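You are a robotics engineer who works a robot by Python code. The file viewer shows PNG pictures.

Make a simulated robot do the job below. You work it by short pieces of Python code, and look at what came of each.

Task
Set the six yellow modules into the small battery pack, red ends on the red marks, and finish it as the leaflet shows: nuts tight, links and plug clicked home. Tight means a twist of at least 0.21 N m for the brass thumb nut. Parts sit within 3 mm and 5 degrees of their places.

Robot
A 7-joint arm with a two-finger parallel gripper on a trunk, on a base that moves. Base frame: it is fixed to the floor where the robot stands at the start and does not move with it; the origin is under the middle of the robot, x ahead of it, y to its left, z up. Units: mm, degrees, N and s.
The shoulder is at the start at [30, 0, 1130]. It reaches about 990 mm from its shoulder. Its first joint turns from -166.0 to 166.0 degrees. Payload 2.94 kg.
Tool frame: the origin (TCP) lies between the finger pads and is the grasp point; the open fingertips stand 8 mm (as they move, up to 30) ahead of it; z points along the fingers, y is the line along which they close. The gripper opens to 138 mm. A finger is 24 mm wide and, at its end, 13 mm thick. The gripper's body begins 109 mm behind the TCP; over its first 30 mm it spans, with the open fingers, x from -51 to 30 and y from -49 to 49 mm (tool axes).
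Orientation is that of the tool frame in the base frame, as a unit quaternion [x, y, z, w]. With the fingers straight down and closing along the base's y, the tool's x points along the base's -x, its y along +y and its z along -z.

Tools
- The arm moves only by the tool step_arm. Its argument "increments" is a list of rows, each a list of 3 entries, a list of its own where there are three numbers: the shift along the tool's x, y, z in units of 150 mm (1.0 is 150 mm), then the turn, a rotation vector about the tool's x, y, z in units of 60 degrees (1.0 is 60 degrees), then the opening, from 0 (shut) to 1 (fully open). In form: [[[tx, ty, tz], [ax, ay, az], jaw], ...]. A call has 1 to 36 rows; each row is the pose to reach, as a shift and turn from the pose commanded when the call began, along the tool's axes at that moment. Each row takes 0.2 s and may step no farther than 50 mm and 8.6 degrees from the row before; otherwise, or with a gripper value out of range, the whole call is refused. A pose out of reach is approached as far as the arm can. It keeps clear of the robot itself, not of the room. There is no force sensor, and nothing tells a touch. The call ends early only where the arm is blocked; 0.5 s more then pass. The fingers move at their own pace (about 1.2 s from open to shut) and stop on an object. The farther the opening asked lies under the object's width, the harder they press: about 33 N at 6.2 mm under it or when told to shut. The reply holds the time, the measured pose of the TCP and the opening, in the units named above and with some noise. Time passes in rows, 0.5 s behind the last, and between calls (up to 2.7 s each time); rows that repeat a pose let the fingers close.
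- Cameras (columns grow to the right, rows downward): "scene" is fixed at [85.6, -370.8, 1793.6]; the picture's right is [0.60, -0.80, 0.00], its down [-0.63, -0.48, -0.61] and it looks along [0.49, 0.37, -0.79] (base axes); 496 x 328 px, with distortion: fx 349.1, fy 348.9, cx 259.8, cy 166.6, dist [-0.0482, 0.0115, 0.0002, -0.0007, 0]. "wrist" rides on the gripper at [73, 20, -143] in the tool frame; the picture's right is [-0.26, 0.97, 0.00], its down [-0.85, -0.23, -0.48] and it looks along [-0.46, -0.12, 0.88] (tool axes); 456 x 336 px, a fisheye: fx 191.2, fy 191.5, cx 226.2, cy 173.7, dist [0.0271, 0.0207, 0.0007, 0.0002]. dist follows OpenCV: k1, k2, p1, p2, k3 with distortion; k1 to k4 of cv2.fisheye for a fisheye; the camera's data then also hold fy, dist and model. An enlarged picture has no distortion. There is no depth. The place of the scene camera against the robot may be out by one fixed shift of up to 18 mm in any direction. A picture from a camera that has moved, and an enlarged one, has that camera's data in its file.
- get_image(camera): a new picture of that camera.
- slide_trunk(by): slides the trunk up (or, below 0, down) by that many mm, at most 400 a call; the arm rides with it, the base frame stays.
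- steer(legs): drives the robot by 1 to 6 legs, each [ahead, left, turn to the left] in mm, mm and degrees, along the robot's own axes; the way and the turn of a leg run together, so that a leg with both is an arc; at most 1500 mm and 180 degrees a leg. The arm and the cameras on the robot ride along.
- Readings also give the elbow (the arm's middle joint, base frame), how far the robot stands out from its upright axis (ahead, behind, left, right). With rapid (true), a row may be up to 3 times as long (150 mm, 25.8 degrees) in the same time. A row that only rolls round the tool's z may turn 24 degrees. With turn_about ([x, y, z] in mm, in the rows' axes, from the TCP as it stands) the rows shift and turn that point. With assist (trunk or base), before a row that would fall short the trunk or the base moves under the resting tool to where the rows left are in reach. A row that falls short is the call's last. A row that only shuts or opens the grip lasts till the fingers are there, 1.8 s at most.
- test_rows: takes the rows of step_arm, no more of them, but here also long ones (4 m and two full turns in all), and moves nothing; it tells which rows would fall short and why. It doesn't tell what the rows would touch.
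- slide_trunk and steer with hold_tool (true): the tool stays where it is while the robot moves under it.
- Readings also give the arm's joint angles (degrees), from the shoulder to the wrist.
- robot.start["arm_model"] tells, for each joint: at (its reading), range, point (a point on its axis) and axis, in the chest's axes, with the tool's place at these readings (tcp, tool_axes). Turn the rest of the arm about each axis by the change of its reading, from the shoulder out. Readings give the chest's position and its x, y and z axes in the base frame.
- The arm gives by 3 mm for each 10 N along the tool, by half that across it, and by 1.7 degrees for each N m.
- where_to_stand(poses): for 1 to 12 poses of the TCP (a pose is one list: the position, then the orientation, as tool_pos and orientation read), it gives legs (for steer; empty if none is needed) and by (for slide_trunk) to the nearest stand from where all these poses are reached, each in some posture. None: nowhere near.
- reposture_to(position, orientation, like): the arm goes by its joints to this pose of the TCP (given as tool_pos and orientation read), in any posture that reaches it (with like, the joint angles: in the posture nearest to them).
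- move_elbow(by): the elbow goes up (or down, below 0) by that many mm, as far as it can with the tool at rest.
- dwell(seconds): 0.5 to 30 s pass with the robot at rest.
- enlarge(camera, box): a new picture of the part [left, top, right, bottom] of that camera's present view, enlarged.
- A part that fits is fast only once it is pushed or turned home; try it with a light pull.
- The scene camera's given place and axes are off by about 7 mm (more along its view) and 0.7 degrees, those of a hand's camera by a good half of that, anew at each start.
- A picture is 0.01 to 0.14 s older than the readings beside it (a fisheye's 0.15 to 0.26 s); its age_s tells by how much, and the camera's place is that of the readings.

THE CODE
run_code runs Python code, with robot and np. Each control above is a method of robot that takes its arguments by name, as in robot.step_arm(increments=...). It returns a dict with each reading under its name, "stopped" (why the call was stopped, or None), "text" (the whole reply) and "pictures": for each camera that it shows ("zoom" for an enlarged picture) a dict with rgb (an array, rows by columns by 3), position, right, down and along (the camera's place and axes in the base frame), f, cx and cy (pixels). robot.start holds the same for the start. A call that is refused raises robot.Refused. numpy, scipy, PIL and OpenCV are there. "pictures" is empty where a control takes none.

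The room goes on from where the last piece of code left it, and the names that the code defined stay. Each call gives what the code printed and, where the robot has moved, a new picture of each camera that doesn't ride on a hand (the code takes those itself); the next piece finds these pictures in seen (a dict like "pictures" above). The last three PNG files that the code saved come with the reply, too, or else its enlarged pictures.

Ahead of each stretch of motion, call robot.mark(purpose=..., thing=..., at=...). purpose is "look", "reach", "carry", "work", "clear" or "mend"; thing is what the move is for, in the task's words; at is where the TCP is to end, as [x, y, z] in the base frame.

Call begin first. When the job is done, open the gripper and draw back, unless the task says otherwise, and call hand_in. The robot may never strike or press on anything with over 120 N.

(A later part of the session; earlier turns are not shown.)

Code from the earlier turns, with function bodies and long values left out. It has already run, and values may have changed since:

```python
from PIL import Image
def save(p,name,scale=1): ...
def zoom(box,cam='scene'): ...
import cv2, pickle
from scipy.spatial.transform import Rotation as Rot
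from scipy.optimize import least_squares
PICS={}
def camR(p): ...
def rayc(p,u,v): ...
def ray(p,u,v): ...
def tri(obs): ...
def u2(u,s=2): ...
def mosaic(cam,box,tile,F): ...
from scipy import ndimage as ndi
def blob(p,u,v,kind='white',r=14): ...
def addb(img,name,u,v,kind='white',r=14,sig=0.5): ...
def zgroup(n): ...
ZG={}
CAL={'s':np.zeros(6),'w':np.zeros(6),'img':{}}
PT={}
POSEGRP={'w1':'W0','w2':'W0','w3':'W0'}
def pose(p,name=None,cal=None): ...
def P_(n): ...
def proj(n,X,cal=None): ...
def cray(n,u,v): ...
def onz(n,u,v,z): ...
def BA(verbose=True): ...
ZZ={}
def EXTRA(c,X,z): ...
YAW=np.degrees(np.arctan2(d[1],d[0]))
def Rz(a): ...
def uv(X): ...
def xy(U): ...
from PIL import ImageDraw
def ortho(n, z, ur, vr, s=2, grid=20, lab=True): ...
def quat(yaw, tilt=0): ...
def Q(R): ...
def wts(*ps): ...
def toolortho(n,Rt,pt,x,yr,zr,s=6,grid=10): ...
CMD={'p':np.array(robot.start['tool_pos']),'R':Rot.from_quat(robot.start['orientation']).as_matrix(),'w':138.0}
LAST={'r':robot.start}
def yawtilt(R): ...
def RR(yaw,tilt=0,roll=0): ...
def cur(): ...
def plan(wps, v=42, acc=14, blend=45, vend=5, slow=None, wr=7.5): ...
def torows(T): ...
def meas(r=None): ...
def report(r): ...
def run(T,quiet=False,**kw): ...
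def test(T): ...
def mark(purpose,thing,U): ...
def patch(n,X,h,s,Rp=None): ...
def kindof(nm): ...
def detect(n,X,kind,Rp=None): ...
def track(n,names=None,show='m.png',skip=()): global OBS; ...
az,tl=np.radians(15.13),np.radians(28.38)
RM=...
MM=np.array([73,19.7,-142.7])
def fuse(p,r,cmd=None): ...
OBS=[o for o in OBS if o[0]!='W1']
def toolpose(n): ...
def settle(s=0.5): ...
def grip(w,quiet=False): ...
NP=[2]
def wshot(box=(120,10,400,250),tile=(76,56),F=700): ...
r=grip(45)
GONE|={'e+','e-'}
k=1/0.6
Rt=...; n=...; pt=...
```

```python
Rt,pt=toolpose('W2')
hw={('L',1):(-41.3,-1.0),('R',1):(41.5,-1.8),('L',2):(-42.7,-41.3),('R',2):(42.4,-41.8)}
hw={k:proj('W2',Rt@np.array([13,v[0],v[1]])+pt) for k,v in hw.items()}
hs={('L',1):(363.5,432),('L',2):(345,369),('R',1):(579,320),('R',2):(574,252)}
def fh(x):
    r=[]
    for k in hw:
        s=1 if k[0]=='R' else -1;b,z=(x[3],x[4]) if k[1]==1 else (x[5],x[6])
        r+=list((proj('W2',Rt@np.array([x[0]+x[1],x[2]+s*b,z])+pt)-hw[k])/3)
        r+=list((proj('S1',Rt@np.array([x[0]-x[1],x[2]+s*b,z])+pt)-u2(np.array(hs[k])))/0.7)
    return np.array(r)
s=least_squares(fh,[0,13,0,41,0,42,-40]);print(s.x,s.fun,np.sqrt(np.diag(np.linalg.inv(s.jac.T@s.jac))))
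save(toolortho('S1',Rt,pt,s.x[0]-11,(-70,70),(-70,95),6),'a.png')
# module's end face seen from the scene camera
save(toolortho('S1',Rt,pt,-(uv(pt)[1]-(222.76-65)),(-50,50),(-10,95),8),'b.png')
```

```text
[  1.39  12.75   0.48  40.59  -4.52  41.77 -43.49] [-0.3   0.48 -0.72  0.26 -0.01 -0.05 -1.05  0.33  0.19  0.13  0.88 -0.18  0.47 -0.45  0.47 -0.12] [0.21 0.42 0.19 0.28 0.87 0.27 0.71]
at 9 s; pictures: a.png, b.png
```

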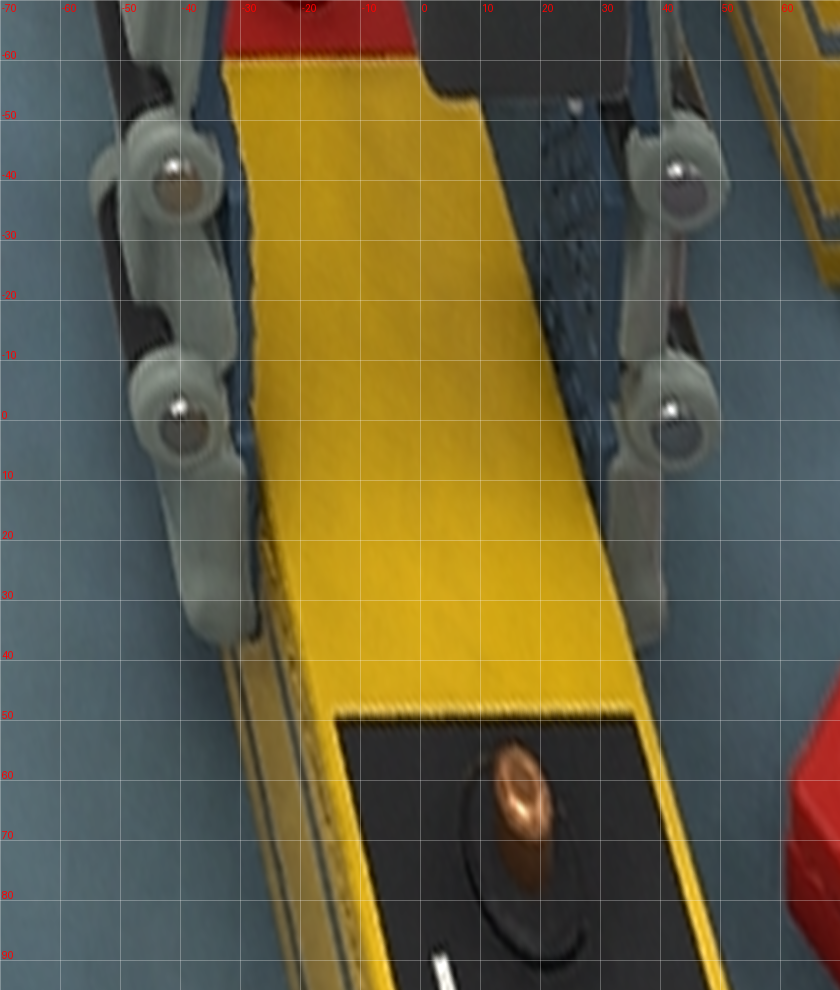

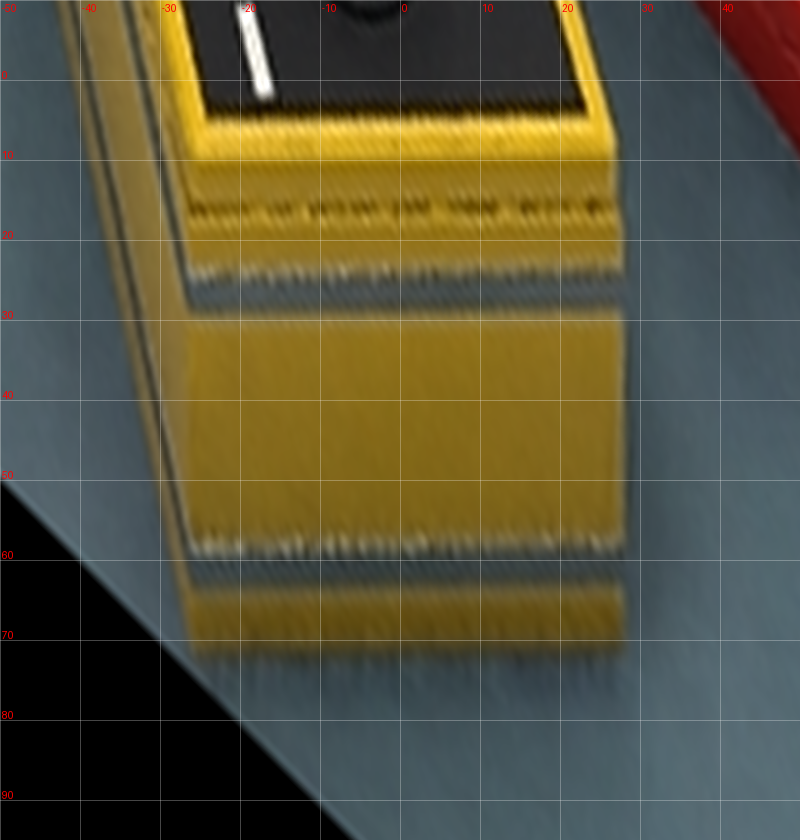

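```python
def intool(n,X):
    Rt,pt=toolpose(n);return (np.asarray(X)-pt)@Rt
HELD={k:intool('W2',PT['e'+k]) for k in '+-'};print(HELD)
def pocket(i):
    X=np.array([uv(PT['x%d'%k]) for k in range(1,7)]);M=np.array([[-74,36],[0,116],[74,36],[-74,-116],[0,-36],[74,-116]])
    a=X[:,:2]-X[:,:2].mean(0);b=M-M.mean(0);th=np.arctan2((b[:,0]*a[:,1]-b[:,1]*a[:,0]).sum(),(a*b).sum());sc=np.sqrt((a**2).sum()/(b**2).sum())
    R2=sc*np.array([[np.cos(th),-np.sin(th)],[np.sin(th),np.cos(th)]]);c=X[:,:2].mean(0)-R2@M.mean(0)
    loc={1:(-74,76),2:(0,76),3:(74,76),4:(-74,-76),5:(0,-76),6:(74,-76)}[i] if isinstance(i,int) else i
    return np.r_[c+R2@np.array(loc),np.degrees(th),sc]
p=pocket(5);print(p)
tgt=[p[0]+0.3,p[1]+0.3,965,-90,0,0,45]
c=cur()
T=plan([[c[0],c[1],1048,-90,0,0,45],[tgt[0],tgt[1],1048,-90,0,0,45],tgt],slow=(30,16));test(T)
mark('carry','yellow module',[tgt[0],tgt[1],930])
run(T);report(settle())
n=wshot();print(n);save(PICS[n],'a.png',0.6)
track(n,show='b.png')
```

```text
{'+': array([ 59.76, -15.79,   8.29]), '-': array([-57.42, -15.52,   7.93])}
[ 535.9  -147.08    0.13    1.  ]
17 every row is in reach
t 13.3 meas [ 536.29 -147.56  962.9   -90.06   -0.09    0.07   54.1 ] meas-cmd [ 0.09 -0.77 -2.1  -0.06 -0.09  0.07] J [18.0, 36.1, -27.0, 92.1, 18.9, 56.3, 58.9] 
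t 13.8 meas [ 536.39 -146.67  962.6   -90.06   -0.09    0.07   54.1 ] meas-cmd [ 0.19  0.12 -2.4  -0.06 -0.09  0.07] J [17.9, 36.1, -27.0, 92.3, 18.9, 56.2, 58.9] 
W3
at 14 s; pictures: scene, a.png, b.png
```

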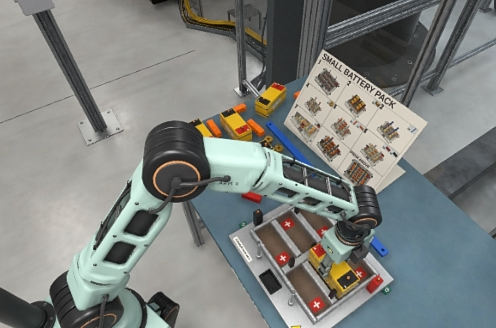

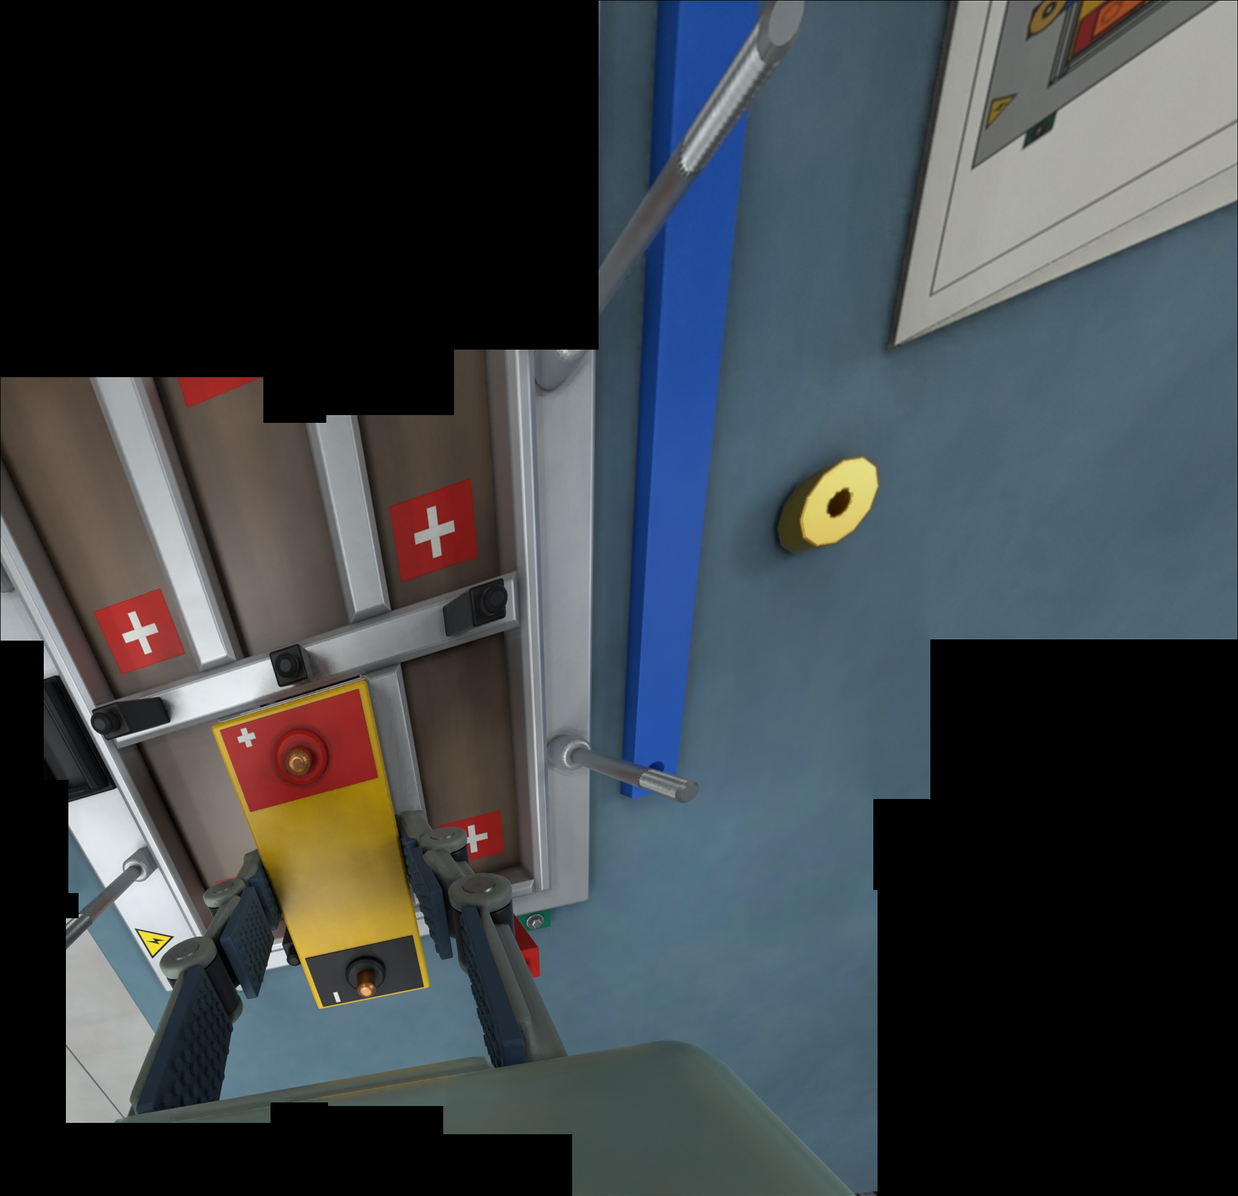

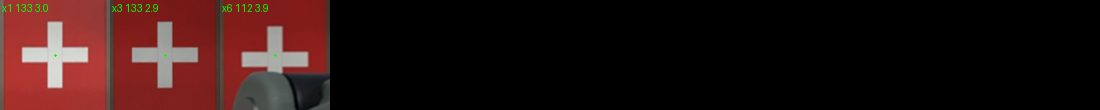

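```python
_det0=detect
def detect(n,X,kind,Rp=None):
    if kind!='cross': return _det0(n,X,kind,Rp)
    s=5;a,A,B=patch(n,X,20,s);f=a.astype(float)
    red=(f[...,0]>2*f[...,1])&(f[...,0]>70)
    if red.sum()<300*s*s: return None
    g=f[...,1];lo=np.median(g[red]);near=ndi.binary_closing(red,iterations=14)&~red
    if near.sum()<40*s*s: return None
    hi=np.percentile(g[near],70);w=np.clip((g-lo)/(hi-lo),0,1);val=(red|near|ndi.binary_dilation(red,iterations=2))&(g<hi*1.2)
    def T(c):
        x,y=np.abs(A-c[0]),np.abs(B-c[1]);sm=lambda d:np.clip(d/0.6+.5,0,1)
        return np.maximum(sm(9-x)*sm(2.05-y),sm(2.05-x)*sm(9-y)),(x<13)&(y<11)
    c0=np.array([A[near].mean(),B[near].mean()])
    m=T(c0)[1]&val
    r=least_squares(lambda c:(T(c)[0]-w)[m],c0,loss='soft_l1',f_scale=.2,diff_step=None,x_scale=1)
    X=X+Rz(YAW)@np.r_[r.x,0];ar=(T(r.x)[0]*val*w).sum()/s/s
    return X,ar,ar>70 and np.abs(r.fun).mean()<0.08,patch(n,X,15,5)[0]
track('W3',show='a.png');track('S0',['x%d'%i for i in range(1,7)],show='b.png');track('W1b',['x1','x3'],show=None);track('W0',['x1','x4','x6','x5','x3'],show='c.png')
def man(img,k,sig,**pts):
    global OBS
    for nm,(u,v) in pts.items():
        OBS=[o for o in OBS if (o[0],o[1])!=(img,nm)];OBS.append((img,nm,(u+.5)/k-.5,(v+.5)/k-.5,sig))
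man('S0',1,1.2,pA=(871,1201),pB=(1008,1114),pC=(1135,1031),pD=(906,872),pE=(1128,1400),nut4=(1371,930),bolt4=(1451,1398),stud3=(1126,831),blkpost=(665,920))
man('W3',.6,2.5,pA=(105,720),pB=(289,663),pC=(491,600),nut4=(839,502),bolt4=(535,922),stud4=(687,792))
man('W3',.6,6,stud3=(781,14))
for k in 'ABCDE': ZG['p'+k]='post'
BA()
def heldpose(n,show=None):
    # module centre (top face) and yaw from its two marks, in the table frame
    Rt,pt=toolpose(n);X={k:detect(n,Rt@HELD[k]+pt,'mark')[0] for k in '+-'}
    a,b=uv(X['+']),uv(X['-']);d=(a-b)[:2];L=np.linalg.norm(d);d/=L
    c=(a+b)/2;c[:2]+=16*np.array([d[1],-d[0]])
    return c,np.degrees(np.arctan2(d[1],d[0])),L,{k:intool(n,X[k])-HELD[k] for k in X}
print(heldpose('W3'));print(pocket(5))
for n in('W0','W1b','W2','W3'):
    Rt,pt=toolpose(n);print(n,uv(pt),yawtilt(Rt),PICS[n]['meas'],PICS[n]['cmd'],uv(PICS[n]['pos0']-Rt@MM))
for n in sorted(PT):
    if n[0] in 'xpsrb': print(n,uv(PT[n]))
```

```text
cost 38.00072287836866 dof 100
scene [-5.61  4.02 -0.74 -0.66 -0.03 -0.21] [2.08 2.7  3.41 0.09 0.13 0.12]
wrist [-0.25  2.06  1.63 -0.05  0.03 -0.54] [0.77 1.8  3.17 0.09 0.1  0.14]
  W0 [ 0.08  0.   -0.13 -0.03  0.06  0.11]
  W1b [ 0.11  0.23  0.34 -0.01 -0.02 -0.1 ]
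  W2 [ 0.08 -0.16  0.16 -0.02  0.    0.04]
  W3 [-0.25 -0.08 -0.37 -0.03  0.04  0.01]
{'bartop': (np.float64(856.7), np.float64(3.7)), 'bolt': (np.float64(854.1), np.float64(3.7)), 'floor': (np.float64(856.1), np.float64(3.8)), 'modtop': (np.float64(909.5), np.float64(3.6)), 'nuttop': (np.float64(861.1), np.float64(3.7)), 'post': (np.float64(929.5), np.float64(3.8)), 'studtop': (np.float64(953.4), np.float64(3.7)), 'tip': (np.float64(921.3), np.float64(3.6))}
(array([ 536.1 , -145.14,  954.05]), np.float64(90.21025814718914), np.float64(117.31189123197018), {'+': array([ 0.35, -0.63,  0.  ]), '-': array([ 0.22, -0.16,  0.  ])})
[ 537.58 -145.03    0.4     1.  ]
W0 [ 222.2   371.79 1208.22] [19.9  -0.03 -0.05] [ 221.97  371.15 1208.9    19.89   -0.      0.    138.  ] [ 221.97  371.15 1208.9    19.89    0.      0.    138.  ] [ 222.65  372.87 1207.48]
W1b [ 412.64  221.75 1039.4 ] [-89.84  -0.05  -0.13] [ 413.52  221.17 1039.2   -89.74    0.03   -0.16   77.5 ] [ 413.  222. 1040.  -90.    0.    0.   78.] [ 411.04  222.03 1038.79]
W2 [413.68 221.64 917.05] [-90.05  -0.18  -0.21] [413.82 221.81 916.4  -90.06  -0.23  -0.12  54.1 ] [414.5 223.  919.  -90.    0.    0.   45. ] [412.92 221.81 917.74]
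W3 [ 536.17 -146.7   962.12] [-90.15  -0.05  -0.12] [ 536.39 -146.67  962.6   -90.06   -0.09    0.07   54.1 ] [ 536.2  -146.78  965.    -90.      0.      0.     45.  ] [ 536.46 -146.13  962.18]
bolt1 [425.24 120.05 854.13]
bolt2 [645.45 121.86 854.13]
bolt4 [ 648.28 -258.08  854.13]
pA [463.55 -68.34 929.47]
pB [538.04 -68.32 929.47]
pC [610.79 -67.95 929.49]
pD [573.8   55.7  929.47]
pE [ 501.55 -192.85  929.47]
redpost [ 611.88 -232.51  933.04]
stud1 [408.33   6.79 953.43]
stud2 [ 409.24 -145.97  953.46]
stud3 [664.29   8.64 953.45]
stud4 [ 665.41 -143.85  953.43]
x1 [462.68 -33.41 856.12]
x2 [536.24  47.11 856.13]
x3 [610.87 -32.48 856.13]
x4 [ 463.87 -185.53  856.13]
x5 [ 537.25 -104.96  856.13]
x6 [ 611.96 -184.62  856.13]
at 14 s; pictures: a.png, b.png
```

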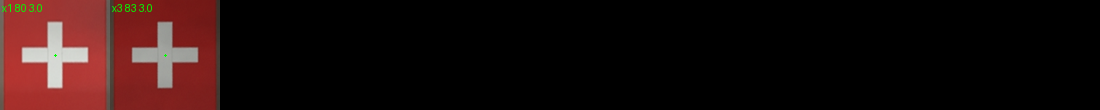

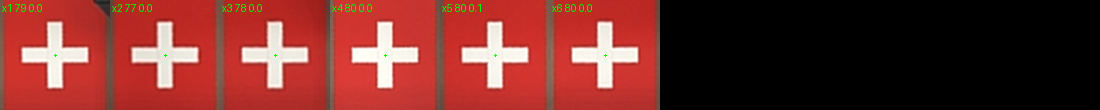

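```python
import inspect
_det1=detect
def detect(n,X,kind,Rp=None):
    if kind!='cross': return _det0(n,X,kind,Rp)
    s=5;a,A,B=patch(n,X,24,s);f=a.astype(float)
    red=(f[...,0]>2*f[...,1])&(f[...,0]>70)
    if red.sum()<250*s*s: return None
    near=cv2.morphologyEx(red.astype(np.uint8),cv2.MORPH_CLOSE,np.ones((41,41),np.uint8),borderType=cv2.BORDER_CONSTANT,borderValue=0).astype(bool)&~red
    if near.sum()<40*s*s: return None
    g=f[...,1];lo=np.median(g[red]);hi=np.percentile(g[near],70);w=np.clip((g-lo)/(hi-lo),0,1);val=(red|near)
    def T(c):
        x,y=np.abs(A-c[0]),np.abs(B-c[1]);sm=lambda d:np.clip(d/0.6+.5,0,1)
        return np.maximum(sm(9-x)*sm(2.05-y),sm(2.05-x)*sm(9-y)),(x<13)&(y<11)
    c0=np.array([A[near].mean(),B[near].mean()]);m=T(c0)[1]&val
    r=least_squares(lambda c:(T(c)[0]-w)[m],c0,loss='soft_l1',f_scale=.2,x_scale=1)
    X=X+Rz(YAW)@np.r_[r.x,0];ar=(T(r.x)[0]*val*w).sum()/s/s
    return X,ar,ar>85 and np.abs(r.fun).mean()<0.1,patch(n,X,15,5)[0]
track('W3',show='a.png');track('W1b',['x1','x3'],show=None);track('W0',['x1','x4','x6','x5','x3'],show='b.png')
BA(False)
c,yw,L,_=heldpose('W3');p=pocket(5);print(c,yw,p,ZZ['floor'])
q=cur();q1=q.copy();q1[:2]+=p[:2]-c[:2];q1[3]+=(p[2]-yw+90)%180-90 if False else (p[2]+90-yw);q1[2]-=8
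q2=q1.copy();q2[2]=q[2]-(c[2]-ZZ['floor']-64)-1.5;print(q1,q2)
assert np.abs(q1-q)[[0,1,3]].max()<3
run(plan([q1,q2],v=10,acc=6,blend=4,vend=3));report(settle())
n=wshot((140,20,380,230));track(n,show=None);BA(False);print(heldpose(n),pocket(5),ZZ['floor'])
save(zoom([295,235,385,315]),'c.png',2)
```

```text
[ 536.08 -145.16  954.33] 90.29362384514609 [ 537.41 -145.06    0.42    1.  ] 856.8190554336569
[ 537.53 -146.69  957.    -89.87    0.      0.     45.  ] [ 537.53 -146.69  929.99  -89.87    0.      0.     45.  ]
t 15.1 meas [ 537.14 -146.08  929.8   -90.06   -0.16   -0.03   54.1 ] meas-cmd [-0.39  0.61 -0.19 -0.19 -0.16 -0.03] J [18.8, 39.1, -25.8, 93.1, 20.4, 52.7, 57.8] 
t 15.6 meas [ 537.01 -146.02  929.9   -90.06   -0.09    0.07   54.1 ] meas-cmd [-0.52  0.67 -0.09 -0.19 -0.09  0.07] J [18.9, 39.0, -25.7, 93.2, 20.4, 52.6, 57.7] 
(array([ 536.71, -145.15,  921.6 ]), np.float64(90.40536870534076), np.float64(117.32324309878214), {'+': array([ 0.41, -0.89,  0.  ]), '-': array([ 0.27, -0.19,  0.  ])}) [ 537.25 -144.51    0.44    1.  ] 857.277209792566
at 16 s; pictures: scene, a.png, b.png, c.png
```

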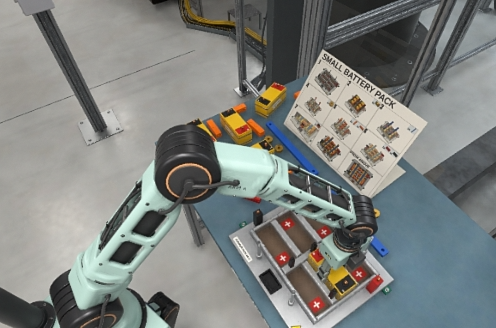

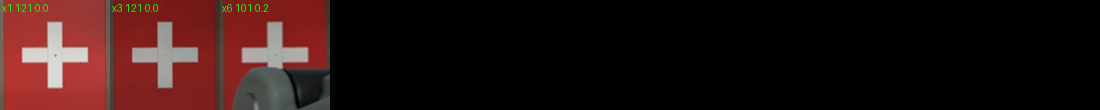

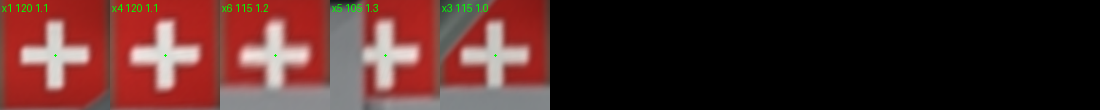

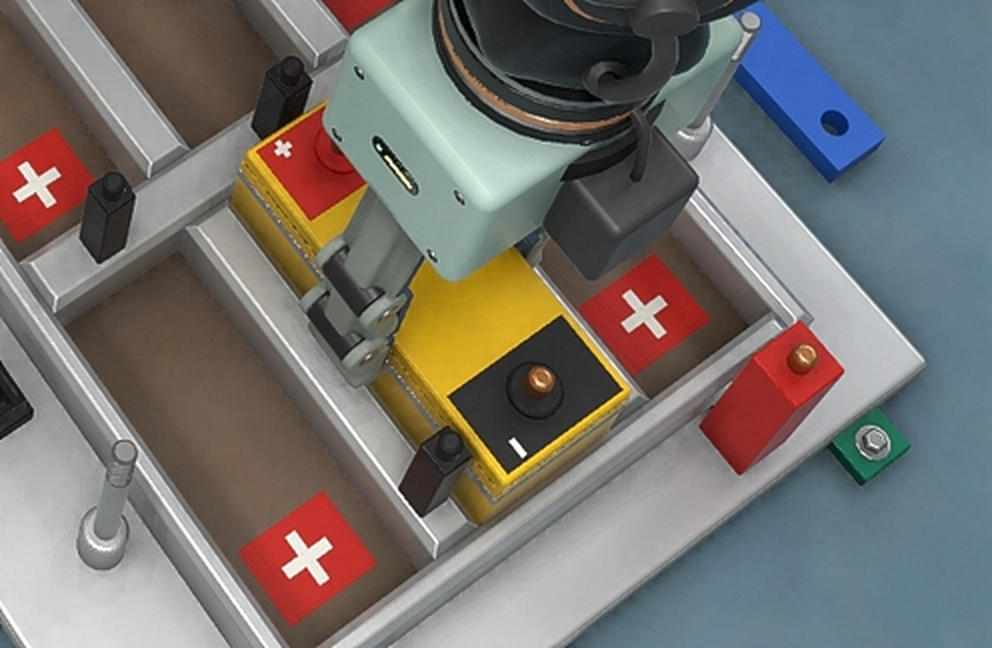

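```python
def modpose(k):
    a,b=uv(PT[k+'+']),uv(PT[k+'-']);d=(a-b)[:2];d/=np.linalg.norm(d);c=(a+b)/2;c[:2]+=16*np.array([d[1],-d[0]]);return c,np.degrees(np.arctan2(d[1],d[0]))
def register(n,tag):
    # the module just seated becomes a landmark
    Rt,pt=toolpose(n)
    for k in '+-':
        X=detect(n,Rt@HELD[k]+pt,'mark')[0];PT[tag+k]=X
_zg=zgroup
def zgroup(n):
    if len(n)==2 and n[0] in '123456' and n[1] in '+-': return 'packtop'
    return _zg(n)
register('W4','5')
for k in 'ABCDF': print(k,modpose(k))
def release(w,thing):
    c=cur();mark('clear',thing,[c[0],c[1],c[2]+60]);grip(w,quiet=True)
def pickmod(k,yaw,off,w=68,zup=1005,corr=(0.3,0.8,2.0),via=None):
    c,a=modpose(k);yaw=yaw+((a-yaw+90)%180-90)
    g=c[:2]-off*np.array([np.cos(np.radians(yaw)),np.sin(np.radians(yaw))])+corr[:2]
    tgt=[g[0],g[1],c[2]+10+corr[2],yaw,0,0,w];q=cur()
    T=plan([np.r_[q[:2],zup,q[3:]]]+(via or [])+[np.r_[tgt[:2],zup,tgt[3:]],tgt],slow=(25,14));test(T)
    mark('reach','yellow module',tgt);run(T);grip(45)
    n=wshot((140,20,380,230));GONE.update({k+'+',k+'-'})
    for s in '+-': HELD[s]=intool(n,detect(n,PT[k+s],'mark')[0])
    track(n,show='b.png');BA(False);Rt,pt=toolpose(n)
    for s in '+-': HELD[s]=intool(n,detect(n,PT[k+s],'mark')[0])
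    print(n,'fit-cmd',np.r_[uv(pt),yawtilt(Rt)]-cur()[:6],HELD,heldpose(n)[:3],modpose(k));save(PICS[n],'a.png',0.6)
    return n
release(61,'yellow module')
n=pickmod('A',-90,23)
```

```text
A (array([389.88, 399.75, 909.76]), np.float64(-89.69581825966011))
B (array([470.19, 473.44, 909.76]), np.float64(-88.9042480047436))
C (array([596.88, 454.92, 909.77]), np.float64(-89.5274885223359))
D (array([575.  , 299.62, 909.76]), np.float64(-178.42454701267647))
F (array([781.58, 506.44, 909.76]), np.float64(22.111921349999083))
21 every row is in reach
t 20.8 meas [389.57 423.17 919.5  -89.74   0.25  -0.04  67.6 ] meas-cmd [-0.48 -0.38 -2.26 -0.05  0.25 -0.04] J [-40.3, 40.7, -16.3, 89.2, 13.3, 52.2, 129.3] 
t 21.5 meas [390.04 423.34 919.6  -89.65   0.23   0.12  54.1 ] meas-cmd [-0.01 -0.21 -2.16  0.05  0.23  0.12] J [-40.3, 40.7, -16.3, 89.2, 13.2, 52.1, 129.3] 
W5 fit-cmd [-0.83  0.39 -1.69 -0.14  0.15  0.01] {'+': array([-82.48,  16.4 ,  10.5 ]), '-': array([34.52, 15.68, 10.18])} (array([389.34, 399.83, 909.79]), np.float64(-89.48874787437043), np.float64(116.98513068984869)) (array([390.07, 399.61, 909.79]), np.float64(-89.73694488691217))
at 22 s; pictures: scene, b.png, a.png
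```

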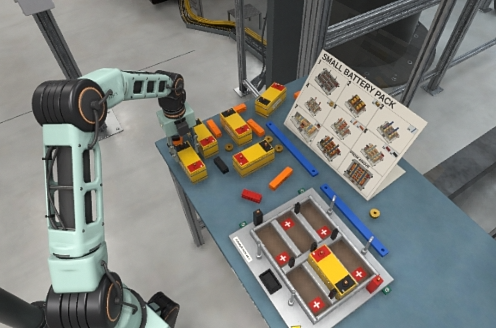

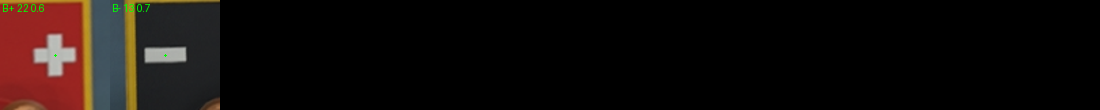

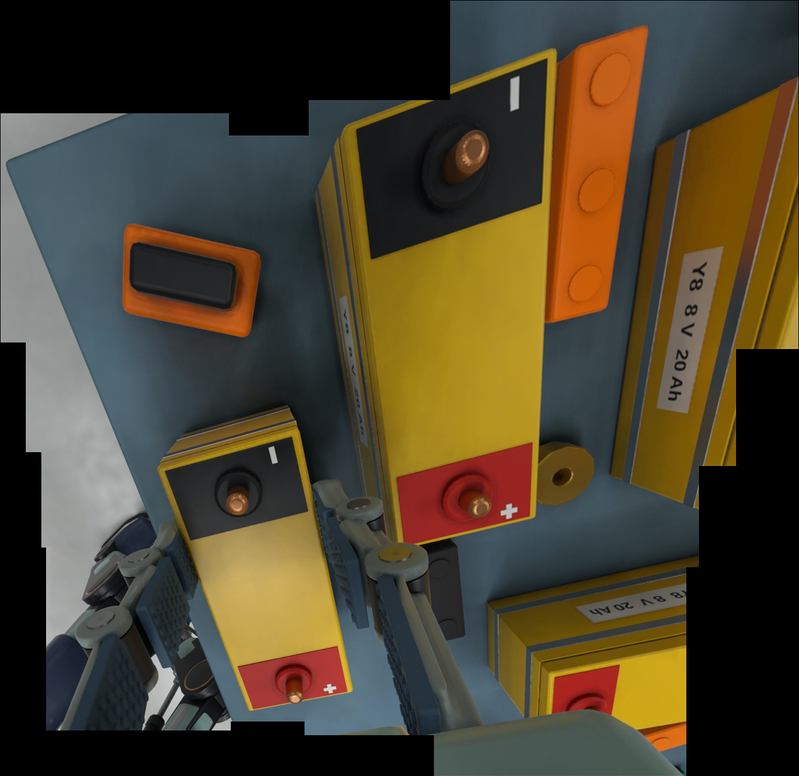

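```python
def carrymod(i,yaw=-90,zup=1050,corr=(0,0,0),via=None,hover=34):
    p=pocket(i);m=(HELD['+']+HELD['-'])/2;d=HELD['+']-HELD['-'];d[2]=0;d/=np.linalg.norm(d)
    m=m+16*np.array([-d[1],d[0],0]);print('centre in tool',m)
    R=RR(yaw);dd=uv(R@d);a=np.degrees(np.arctan2(dd[1],dd[0]));want=(90 if i in(2,5) else -90)+p[2]
    e=(want-a+180)%360-180;assert abs(e)<5,e
    yaw+=e;g=np.r_[p[:2],ZZ['floor']+64+hover]-uv(RR(yaw)@m)+corr
    tgt=np.r_[g,yaw,0,0,45];c=cur()
    T=plan([np.r_[c[:2],zup,c[3:]]]+(via or [])+[np.r_[g[:2],zup,tgt[3:]],tgt],slow=(30,16));test(T)
    mark('carry','yellow module',g-[0,0,hover]);run(T,quiet=True);report(settle())
    return look(i)
def look(i):
    n=wshot((110,10,390,240));track(n,show='b.png');BA(False);save(PICS[n],'a.png',0.5);Rt,pt=toolpose(n)
    print(n,'fit-cmd',np.r_[uv(pt),yawtilt(Rt)]-cur()[:6]);print(heldpose(n),pocket(i),ZZ['floor']);return n
def seatmod(n,i,lim=3,press=2.0):
    c,yw,L,_=heldpose(n);p=pocket(i);e=(p[2]+90-yw+90)%180-90
    q=cur();q1=q.copy();q1[3]+=e;q1[:2]=p[:2]+(Rz(e)@np.r_[q[:2]-c[:2],0])[:2];q1[2]-=6
    q2=q1.copy();q2[2]=q[2]-(c[2]-ZZ['floor']-64)-press;print('shift',q1-q)
    assert np.abs(q1-q)[[0,1,3]].max()<lim
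    run(plan([q1,q2],v=10,acc=6,blend=4,vend=3),quiet=True);report(settle());return look(i)
sc=mosaic('scene',[290,225,372,300],(82,54),2100);PICS['S2']=sc;track('S2',['5+','5-'],show=None);track('W4',['5+','5-'],show=None)
n=carrymod(4,corr=(0.5,0,2.5))
```

```text
centre in tool [-24.08   0.04  10.34]
21 every row is in reach
t 26.7 meas [ 463.27 -122.39  968.3   -89.74   -0.23   -0.12   54.1 ] meas-cmd [-0.34 -1.26  0.16  0.2  -0.23 -0.12] J [8.4, 26.7, -35.1, 108.8, 19.7, 50.6, 56.3] 
W6 fit-cmd [-0.15 -0.64  0.11  0.11 -0.2  -0.21]
Traceback (most recent call last):
  File "code29", line 22, in <module>
    n=carrymod(4,corr=(0.5,0,2.5))
  File "code29", line 11, in carrymod
    return look(i)
  File "code29", line 14, in look
    print(n,'fit-cmd',np.r_[uv(pt),yawtilt(Rt)]-cur()[:6]);print(heldpose(n),pocket(i),ZZ['floor']);return n
                                                                 ~~~~~~~~^^^
  File "code26", line 31, in heldpose
    Rt,pt=toolpose(n);X={k:detect(n,Rt@HELD[k]+pt,'mark')[0] for k in '+-'}
                           ~~~~~~~~~~~~~~~~~~~~~~~~~~~~~~^^^
TypeError: 'NoneType' object is not subscriptable
at 27 s; pictures: scene, b.png, a.png
```

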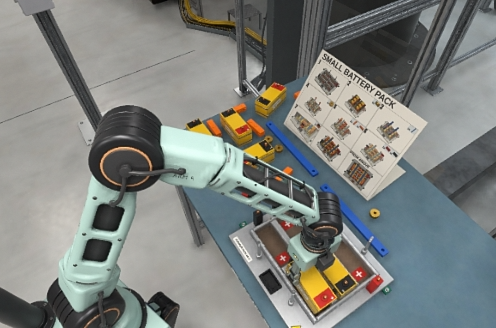

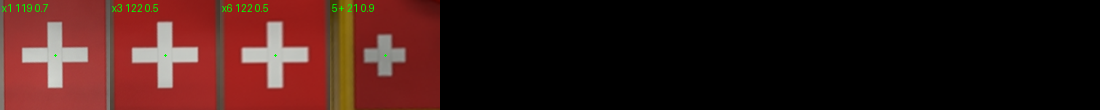

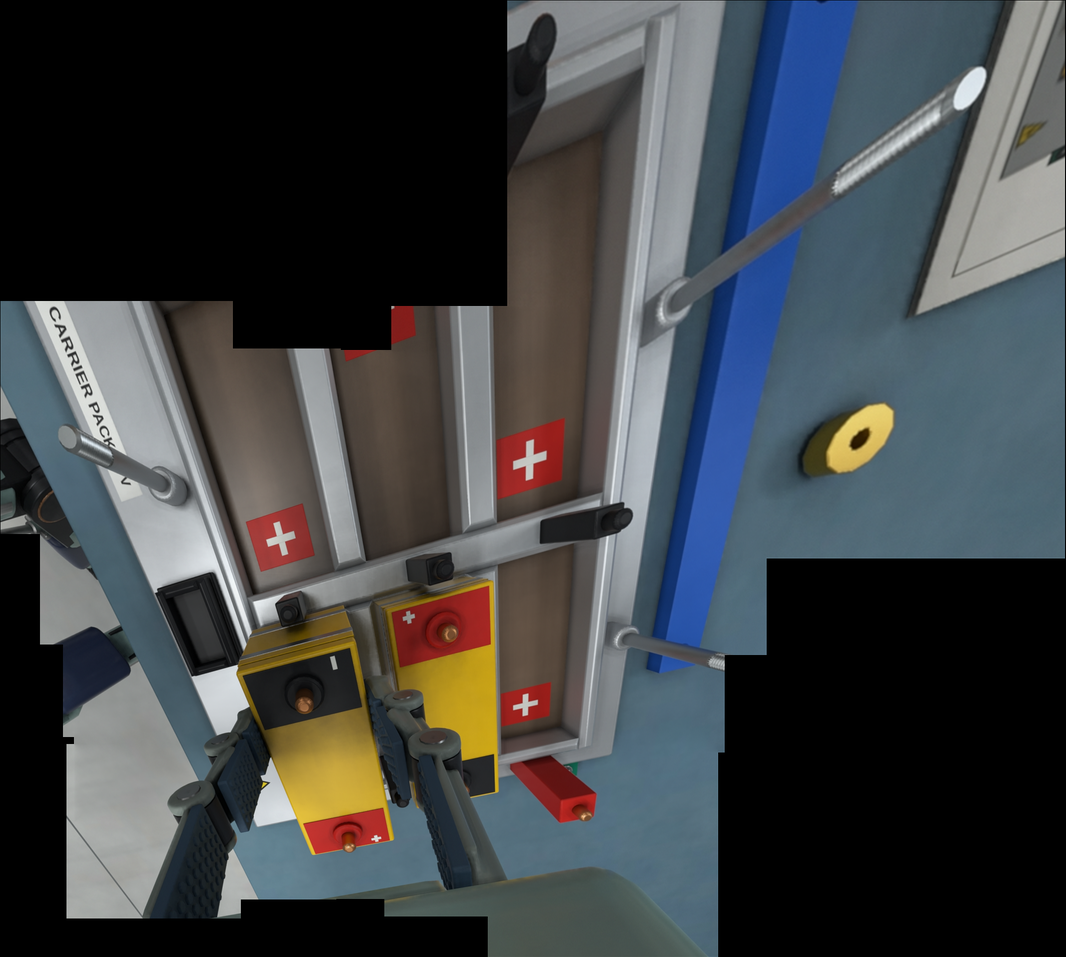

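```python
def crop(n,box,F=1400):
    # box in normalised camera coordinates
    p,_=P_(n);s=F/p['f'];M=np.array([[s,0,-box[0]*F-s*p['cx']],[0,s,-box[1]*F-s*p['cy']]])
    return cv2.warpAffine(p['rgb'],M,(int((box[2]-box[0])*F),int((box[3]-box[1])*F)),flags=cv2.INTER_CUBIC)
bx=(-.35,-.4,.3,.55)
save(np.hstack([crop('W5',bx,1000),crop('W6',bx,1000)]),'a.png')
PICS['S3']=zoom([275,235,357,320]);PICS['S3']['cam']='scene';save(PICS['S3'],'b.png',2)
```

```text
at 27 s; pictures: a.png, b.png
```

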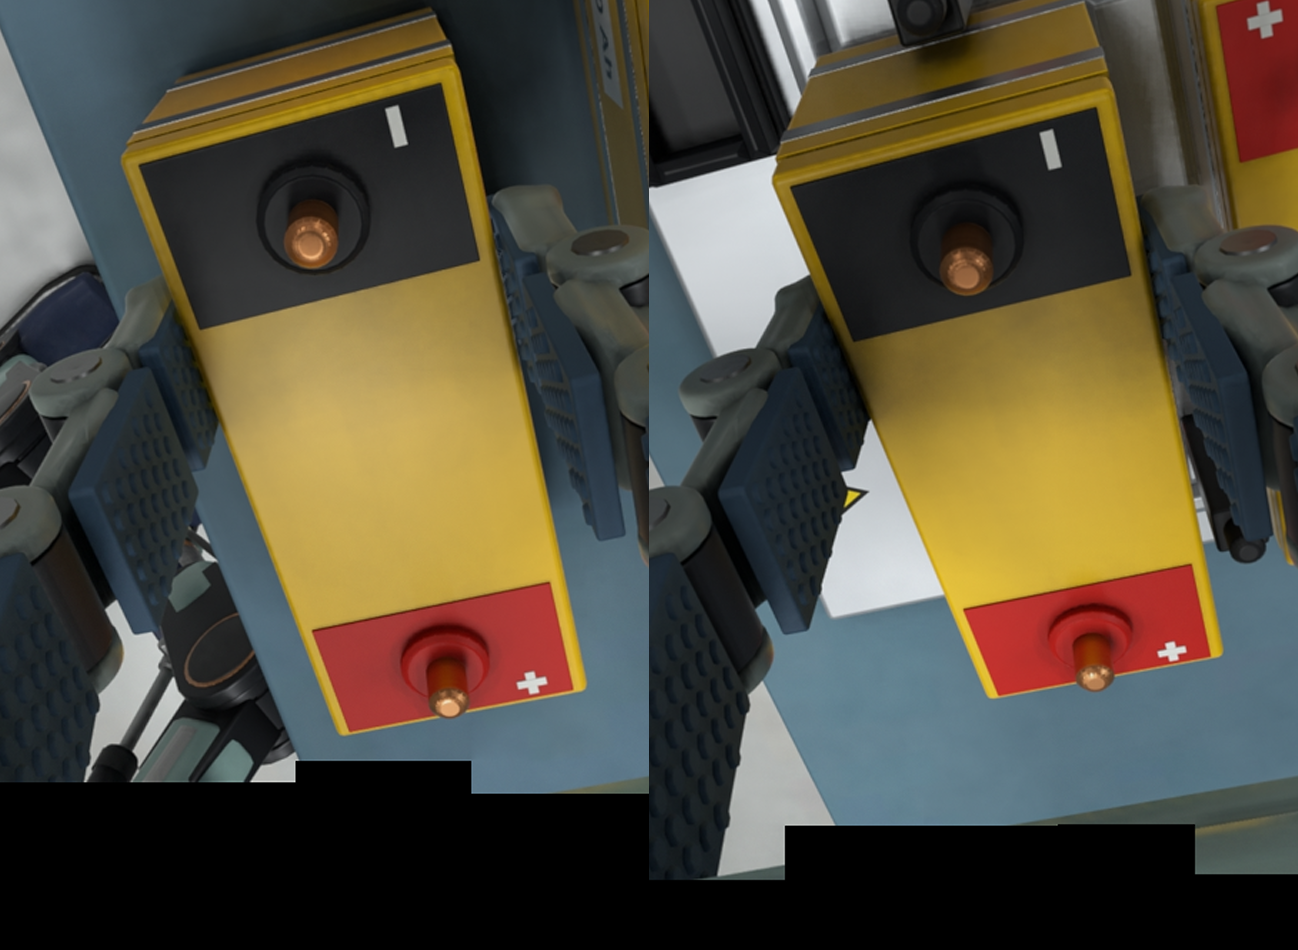

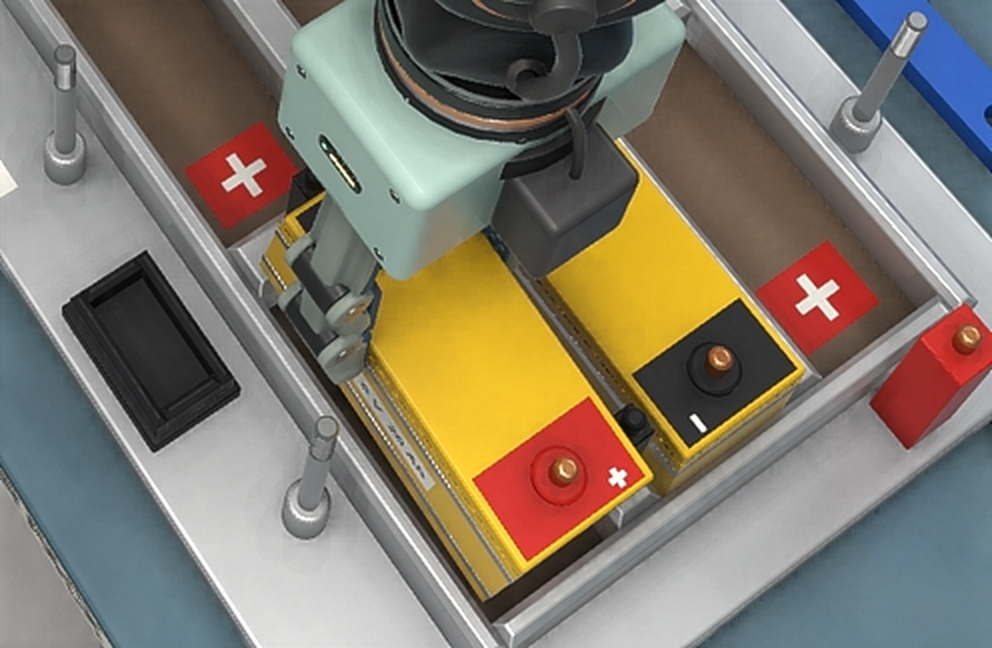

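```python
def sample(p,q):
    return cv2.remap(p['rgb'],q[...,0].astype(np.float32),q[...,1].astype(np.float32),cv2.INTER_CUBIC).astype(float)
def segpts(a,b,nrm,step=2.0,trim=2.0):
    a,b=np.array(a,float),np.array(b,float);L=np.linalg.norm(b-a);t=np.linspace(trim/L,1-trim/L,max(2,int(L/step)))
    return [(a+(b-a)*k,np.array(nrm,float)) for k in t]
def rect(x0,x1,y0,y1,z=0,**k):
    return segpts((x0,y0,z),(x1,y0,z),(0,-1,0),**k)+segpts((x0,y1,z),(x1,y1,z),(0,1,0),**k)+segpts((x0,y0,z),(x0,y1,z),(-1,0,0),**k)+segpts((x1,y0,z),(x1,y1,z),(1,0,0),**k)
def T6(x): return Rz(YAW)@Rot.from_euler('ZYX',x[3:6],degrees=True).as_matrix(),xy(x[:3])
def edgefit(imgs,model,x0,score,sig=(5,5,5,5,10,5),ranges=(3,1.5,0.8,0.8),thr=8,show=None,xp=None):
    # model: (point,outward normal) in the part's axes; x: u,v,z,yaw,pitch,roll; score falls going outward
    P=np.array([m[0] for m in model]);N=np.array([m[1] for m in model]);x=np.array(x0,float);xp=x.copy() if xp is None else np.array(xp,float)
    for rg in ranges:
        R,t=T6(x);data=[]
        for n in imgs:
            p,_=P_(n);d=np.arange(-rg-.6,rg+.61,0.1);q=proj(n,(P[:,None]+N[:,None]*d[None,:,None])@R.T+t)
            c=sample(p,q);s=score(c);g=-ndi.gaussian_filter1d(s,2.5,axis=1,order=1,mode='nearest')*10
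            g[:,:6]=0;g[:,-6:]=0;j=g.argmax(1);ok=(g.max(1)>thr)&(c.sum(2).min(1)>0)&(j>6)&(j<len(d)-7)
            ii=np.arange(len(j));jj=np.clip(j,1,len(d)-2);a,b,cc=g[ii,jj-1],g[ii,jj],g[ii,jj+1];off=d[jj]+0.1*np.clip(.5*(a-cc)/np.minimum(a-2*b+cc,-1e-9),-1,1)
            E=(P+N*off[:,None])@R.T+t;Tn=np.cross(N,[0,0,1.]);qe=proj(n,E);qt=proj(n,E+Tn@R.T*.5)-qe;nn=np.c_[-qt[:,1],qt[:,0]];nn/=np.linalg.norm(nn,axis=1,keepdims=True)
            data.append((n,ok,qe[ok],nn[ok]))
        def f(y):
            R,t=T6(y);r=[((proj(n,P[ok]@R.T+t)-qe)*nn).sum(1)/0.6 for n,ok,qe,nn in data]
            r=np.concatenate(r);r=r/np.sqrt(np.sqrt(1+r**2/2)) if rg>1 else np.sign(r)*np.sqrt(2*np.log1p(r**2/2))
            return np.r_[r,(y-xp)/sig]
        s=least_squares(f,x,x_scale=1);x=s.x
    if show:
        R,t=T6(x);ims=[]
        for n,ok,qe,nn in data:
            q=proj(n,P@R.T+t);lo=np.maximum(q.min(0)-40,0);hi=q.max(0)+40;k=700/(hi-lo).max()
            im=Image.fromarray(cv2.warpAffine(P_(n)[0]['rgb'],np.array([[k,0,-k*lo[0]],[0,k,-k*lo[1]]]),(700,700),flags=cv2.INTER_CUBIC));dr=ImageDraw.Draw(im)
            for a,o in zip((q-lo)*k,ok): dr.ellipse([a[0]-1,a[1]-1,a[0]+1,a[1]+1],fill=(0,255,0) if o else (255,0,255))
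            ims.append(np.array(im))
        save(np.hstack(ims),show)
    return x,[int(d[1].sum()) for d in data],float(np.median(np.abs(s.fun[:-6]))*0.6)
MODM=rect(34,63,-24,24)+rect(-63,-34,-24,24)
modscore=lambda c:-(c[...,1]-c[...,2])
def pnp(n,pts,x0):
    return least_squares(lambda x:np.concatenate([proj(n,T6(x)[0]@np.array(a,float)+T6(x)[1])-b for a,b in pts]),x0).x
p=PICS['W6'];cv=lambda u,v:np.array([p['cx']+p['f']*((u-650)/1000-.35),p['cy']+p['f']*(v/1000-.4)])
x=pnp('W6',[((-63,-24,0),cv(792,186)),((-63,24,0),cv(1097,108)),((-34,-24,0),cv(854,341)),((-34,24,0),cv(1131,275)),((34,-24,0),cv(964,609)),((34,24,0),cv(1191,565))],[463,-145,955,-90,8,0]);print(x)
print(edgefit(['W6'],MODM,x,modscore))
x,k,e=edgefit(['W6','S3'],MODM,x,modscore,show='a.png');print(x,k,e)
print(edgefit(['W5'],MODM,[389.3,399.8,909.8,-89.5,0,0],modscore),ZZ['modtop'])
R,t=T6(x)
for s in(-65,65): print(s,uv(R@np.array([s,0,0])+t),uv(R@np.array([s,0,-64])+t))
print(pocket(4),ZZ['floor'],uv(PT['pA']),uv(toolpose('W6')[1]))
```

```text
[ 463.09 -148.69  951.81  -89.83    6.85    0.36]
(array([ 463.27, -148.16,  952.65,  -89.78,    7.46,    0.22]), [149], 0.06491111641541716)
[ 463.3  -148.06  952.85  -89.78    7.55    0.24] [149, 88] 0.1233267184514853
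(array([389.31, 399.69, 908.95, -89.49,   0.03,   0.09]), [149], 0.04207958892144865) 909.8006089827301
-65 [463.05 -83.62 961.39] [463.28 -75.21 897.95]
65 [ 463.55 -212.49  944.32] [ 463.78 -204.08  880.87]
[ 463.12 -145.24    0.4     1.  ] 857.2925397565225 [463.22 -68.2  930.33] [ 463.46 -121.78  968.26]
at 27 s; pictures: a.png
```

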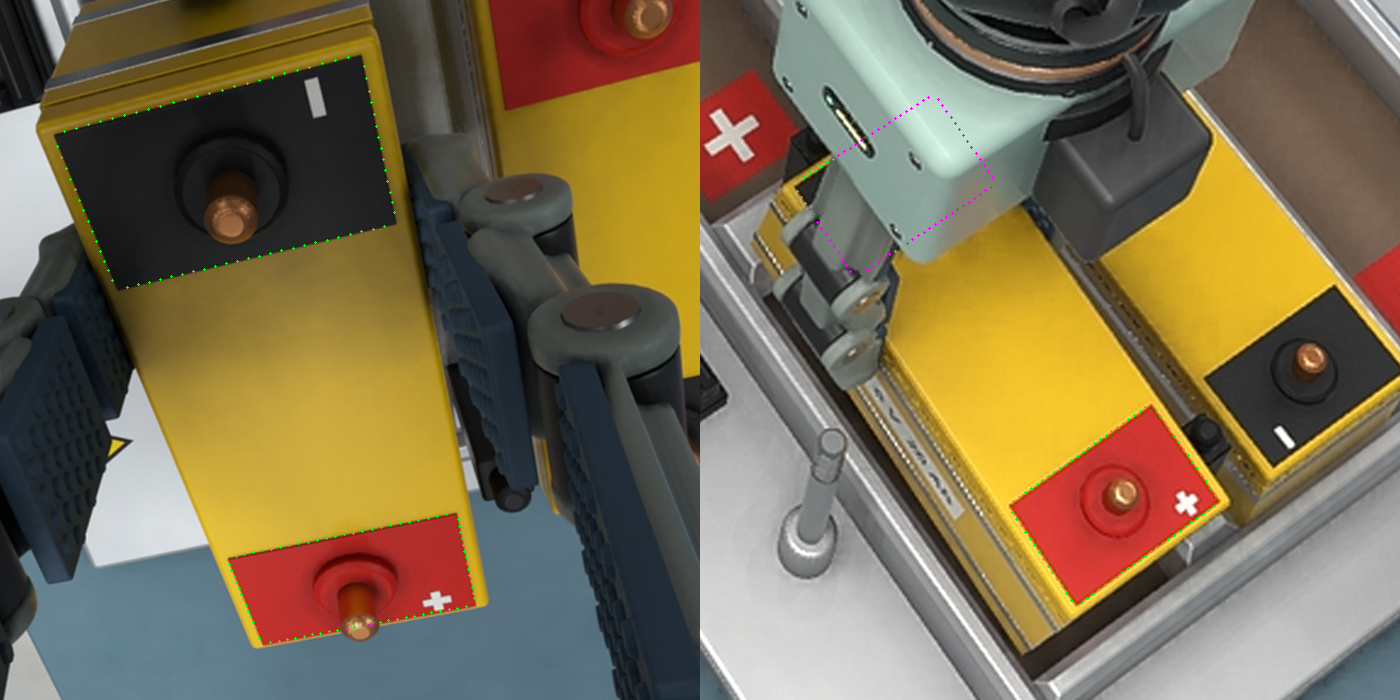

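```python
def retarget(x,xt):
    # commanded pose that takes the held part from pose x to pose xt
    R,t=T6(x);R2,t2=T6(np.array(xt,float));D=R2@R.T;q=cur()
    e=yawtilt(D@CMD['R']);e[0]+=360*np.round((q[3]-e[0])/360)
    return np.r_[uv(t2+D@(CMD['p']-t)),e,q[6]]
def inhand(n,x):
    Rt,pt=toolpose(n);R,t=T6(x);return Rt.T@R,Rt.T@(t-pt)
def fromhand(n,H,yaw0=None):
    Rt,pt=toolpose(n);e=Rot.from_matrix(Rz(-YAW)@Rt@H[0]).as_euler('ZYX',degrees=True);return np.r_[uv(Rt@H[1]+pt),e]
def fitheld(n,model=MODM,score=modscore,ranges=(3,1.5,0.8,0.8),show='c.png',**k):
    x,k,e=edgefit([n],model,fromhand(n,HH[0]),score,ranges=ranges,show=show,**k);H=inhand(n,x)
    print('held',x,k,round(e,2),'moved in hand',H[1]-HH[0][1],Rot.from_matrix(H[0]@HH[0][0].T).as_rotvec(degrees=True));HH[0]=H;return x
x=edgefit(['W6'],MODM,x,modscore)[0];HH=[inhand('W6',x)]
def look(i,ranges=(3,1.5,0.8,0.8)):
    n=wshot((110,10,390,240));track(n,show='b.png');BA(False);save(PICS[n],'a.png',0.5);Rt,pt=toolpose(n)
    print(n,'fit-cmd',np.r_[uv(pt),yawtilt(Rt)]-cur()[:6]);x=fitheld(n,ranges=ranges);print('pocket',pocket(i),'top when seated',ZZ['floor']+63.5);return n,x
p=pocket(4);q=retarget(x,[p[0],p[1],ZZ['floor']+63.5+28,-90+p[2],0,0]);print(cur(),q)
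mark('mend','yellow module',q)
run(plan([q],v=14,acc=6,vend=3),quiet=True);report(settle());n,x=look(4,(6,3,1.5,.8,.8))
```

```text
[ 463.61 -121.14  968.14  -89.95    0.      0.     45.  ] [ 463.42 -116.44  960.64  -89.74    7.46   -0.2    45.  ]
t 28.3 meas [ 464.52 -115.56  959.2   -89.84    7.47   -0.35   54.1 ] meas-cmd [ 1.11  0.88 -1.44 -0.1   0.01 -0.14] J [0.4, 27.5, -38.4, 111.3, 13.4, 45.6, 65.2] 
W7 fit-cmd [ 0.43  0.59 -0.92 -0.21 -0.15 -0.07]
held [ 463.62 -144.5   947.15  -89.89    1.46    0.13] [149] 0.07 moved in hand [-0.39  0.03  0.6 ] [ 0.02  1.52 -0.02]
pocket [ 463.22 -145.26    0.41    1.  ] top when seated 921.1816475320454
at 28 s; pictures: scene, b.png, a.png, c.png
```

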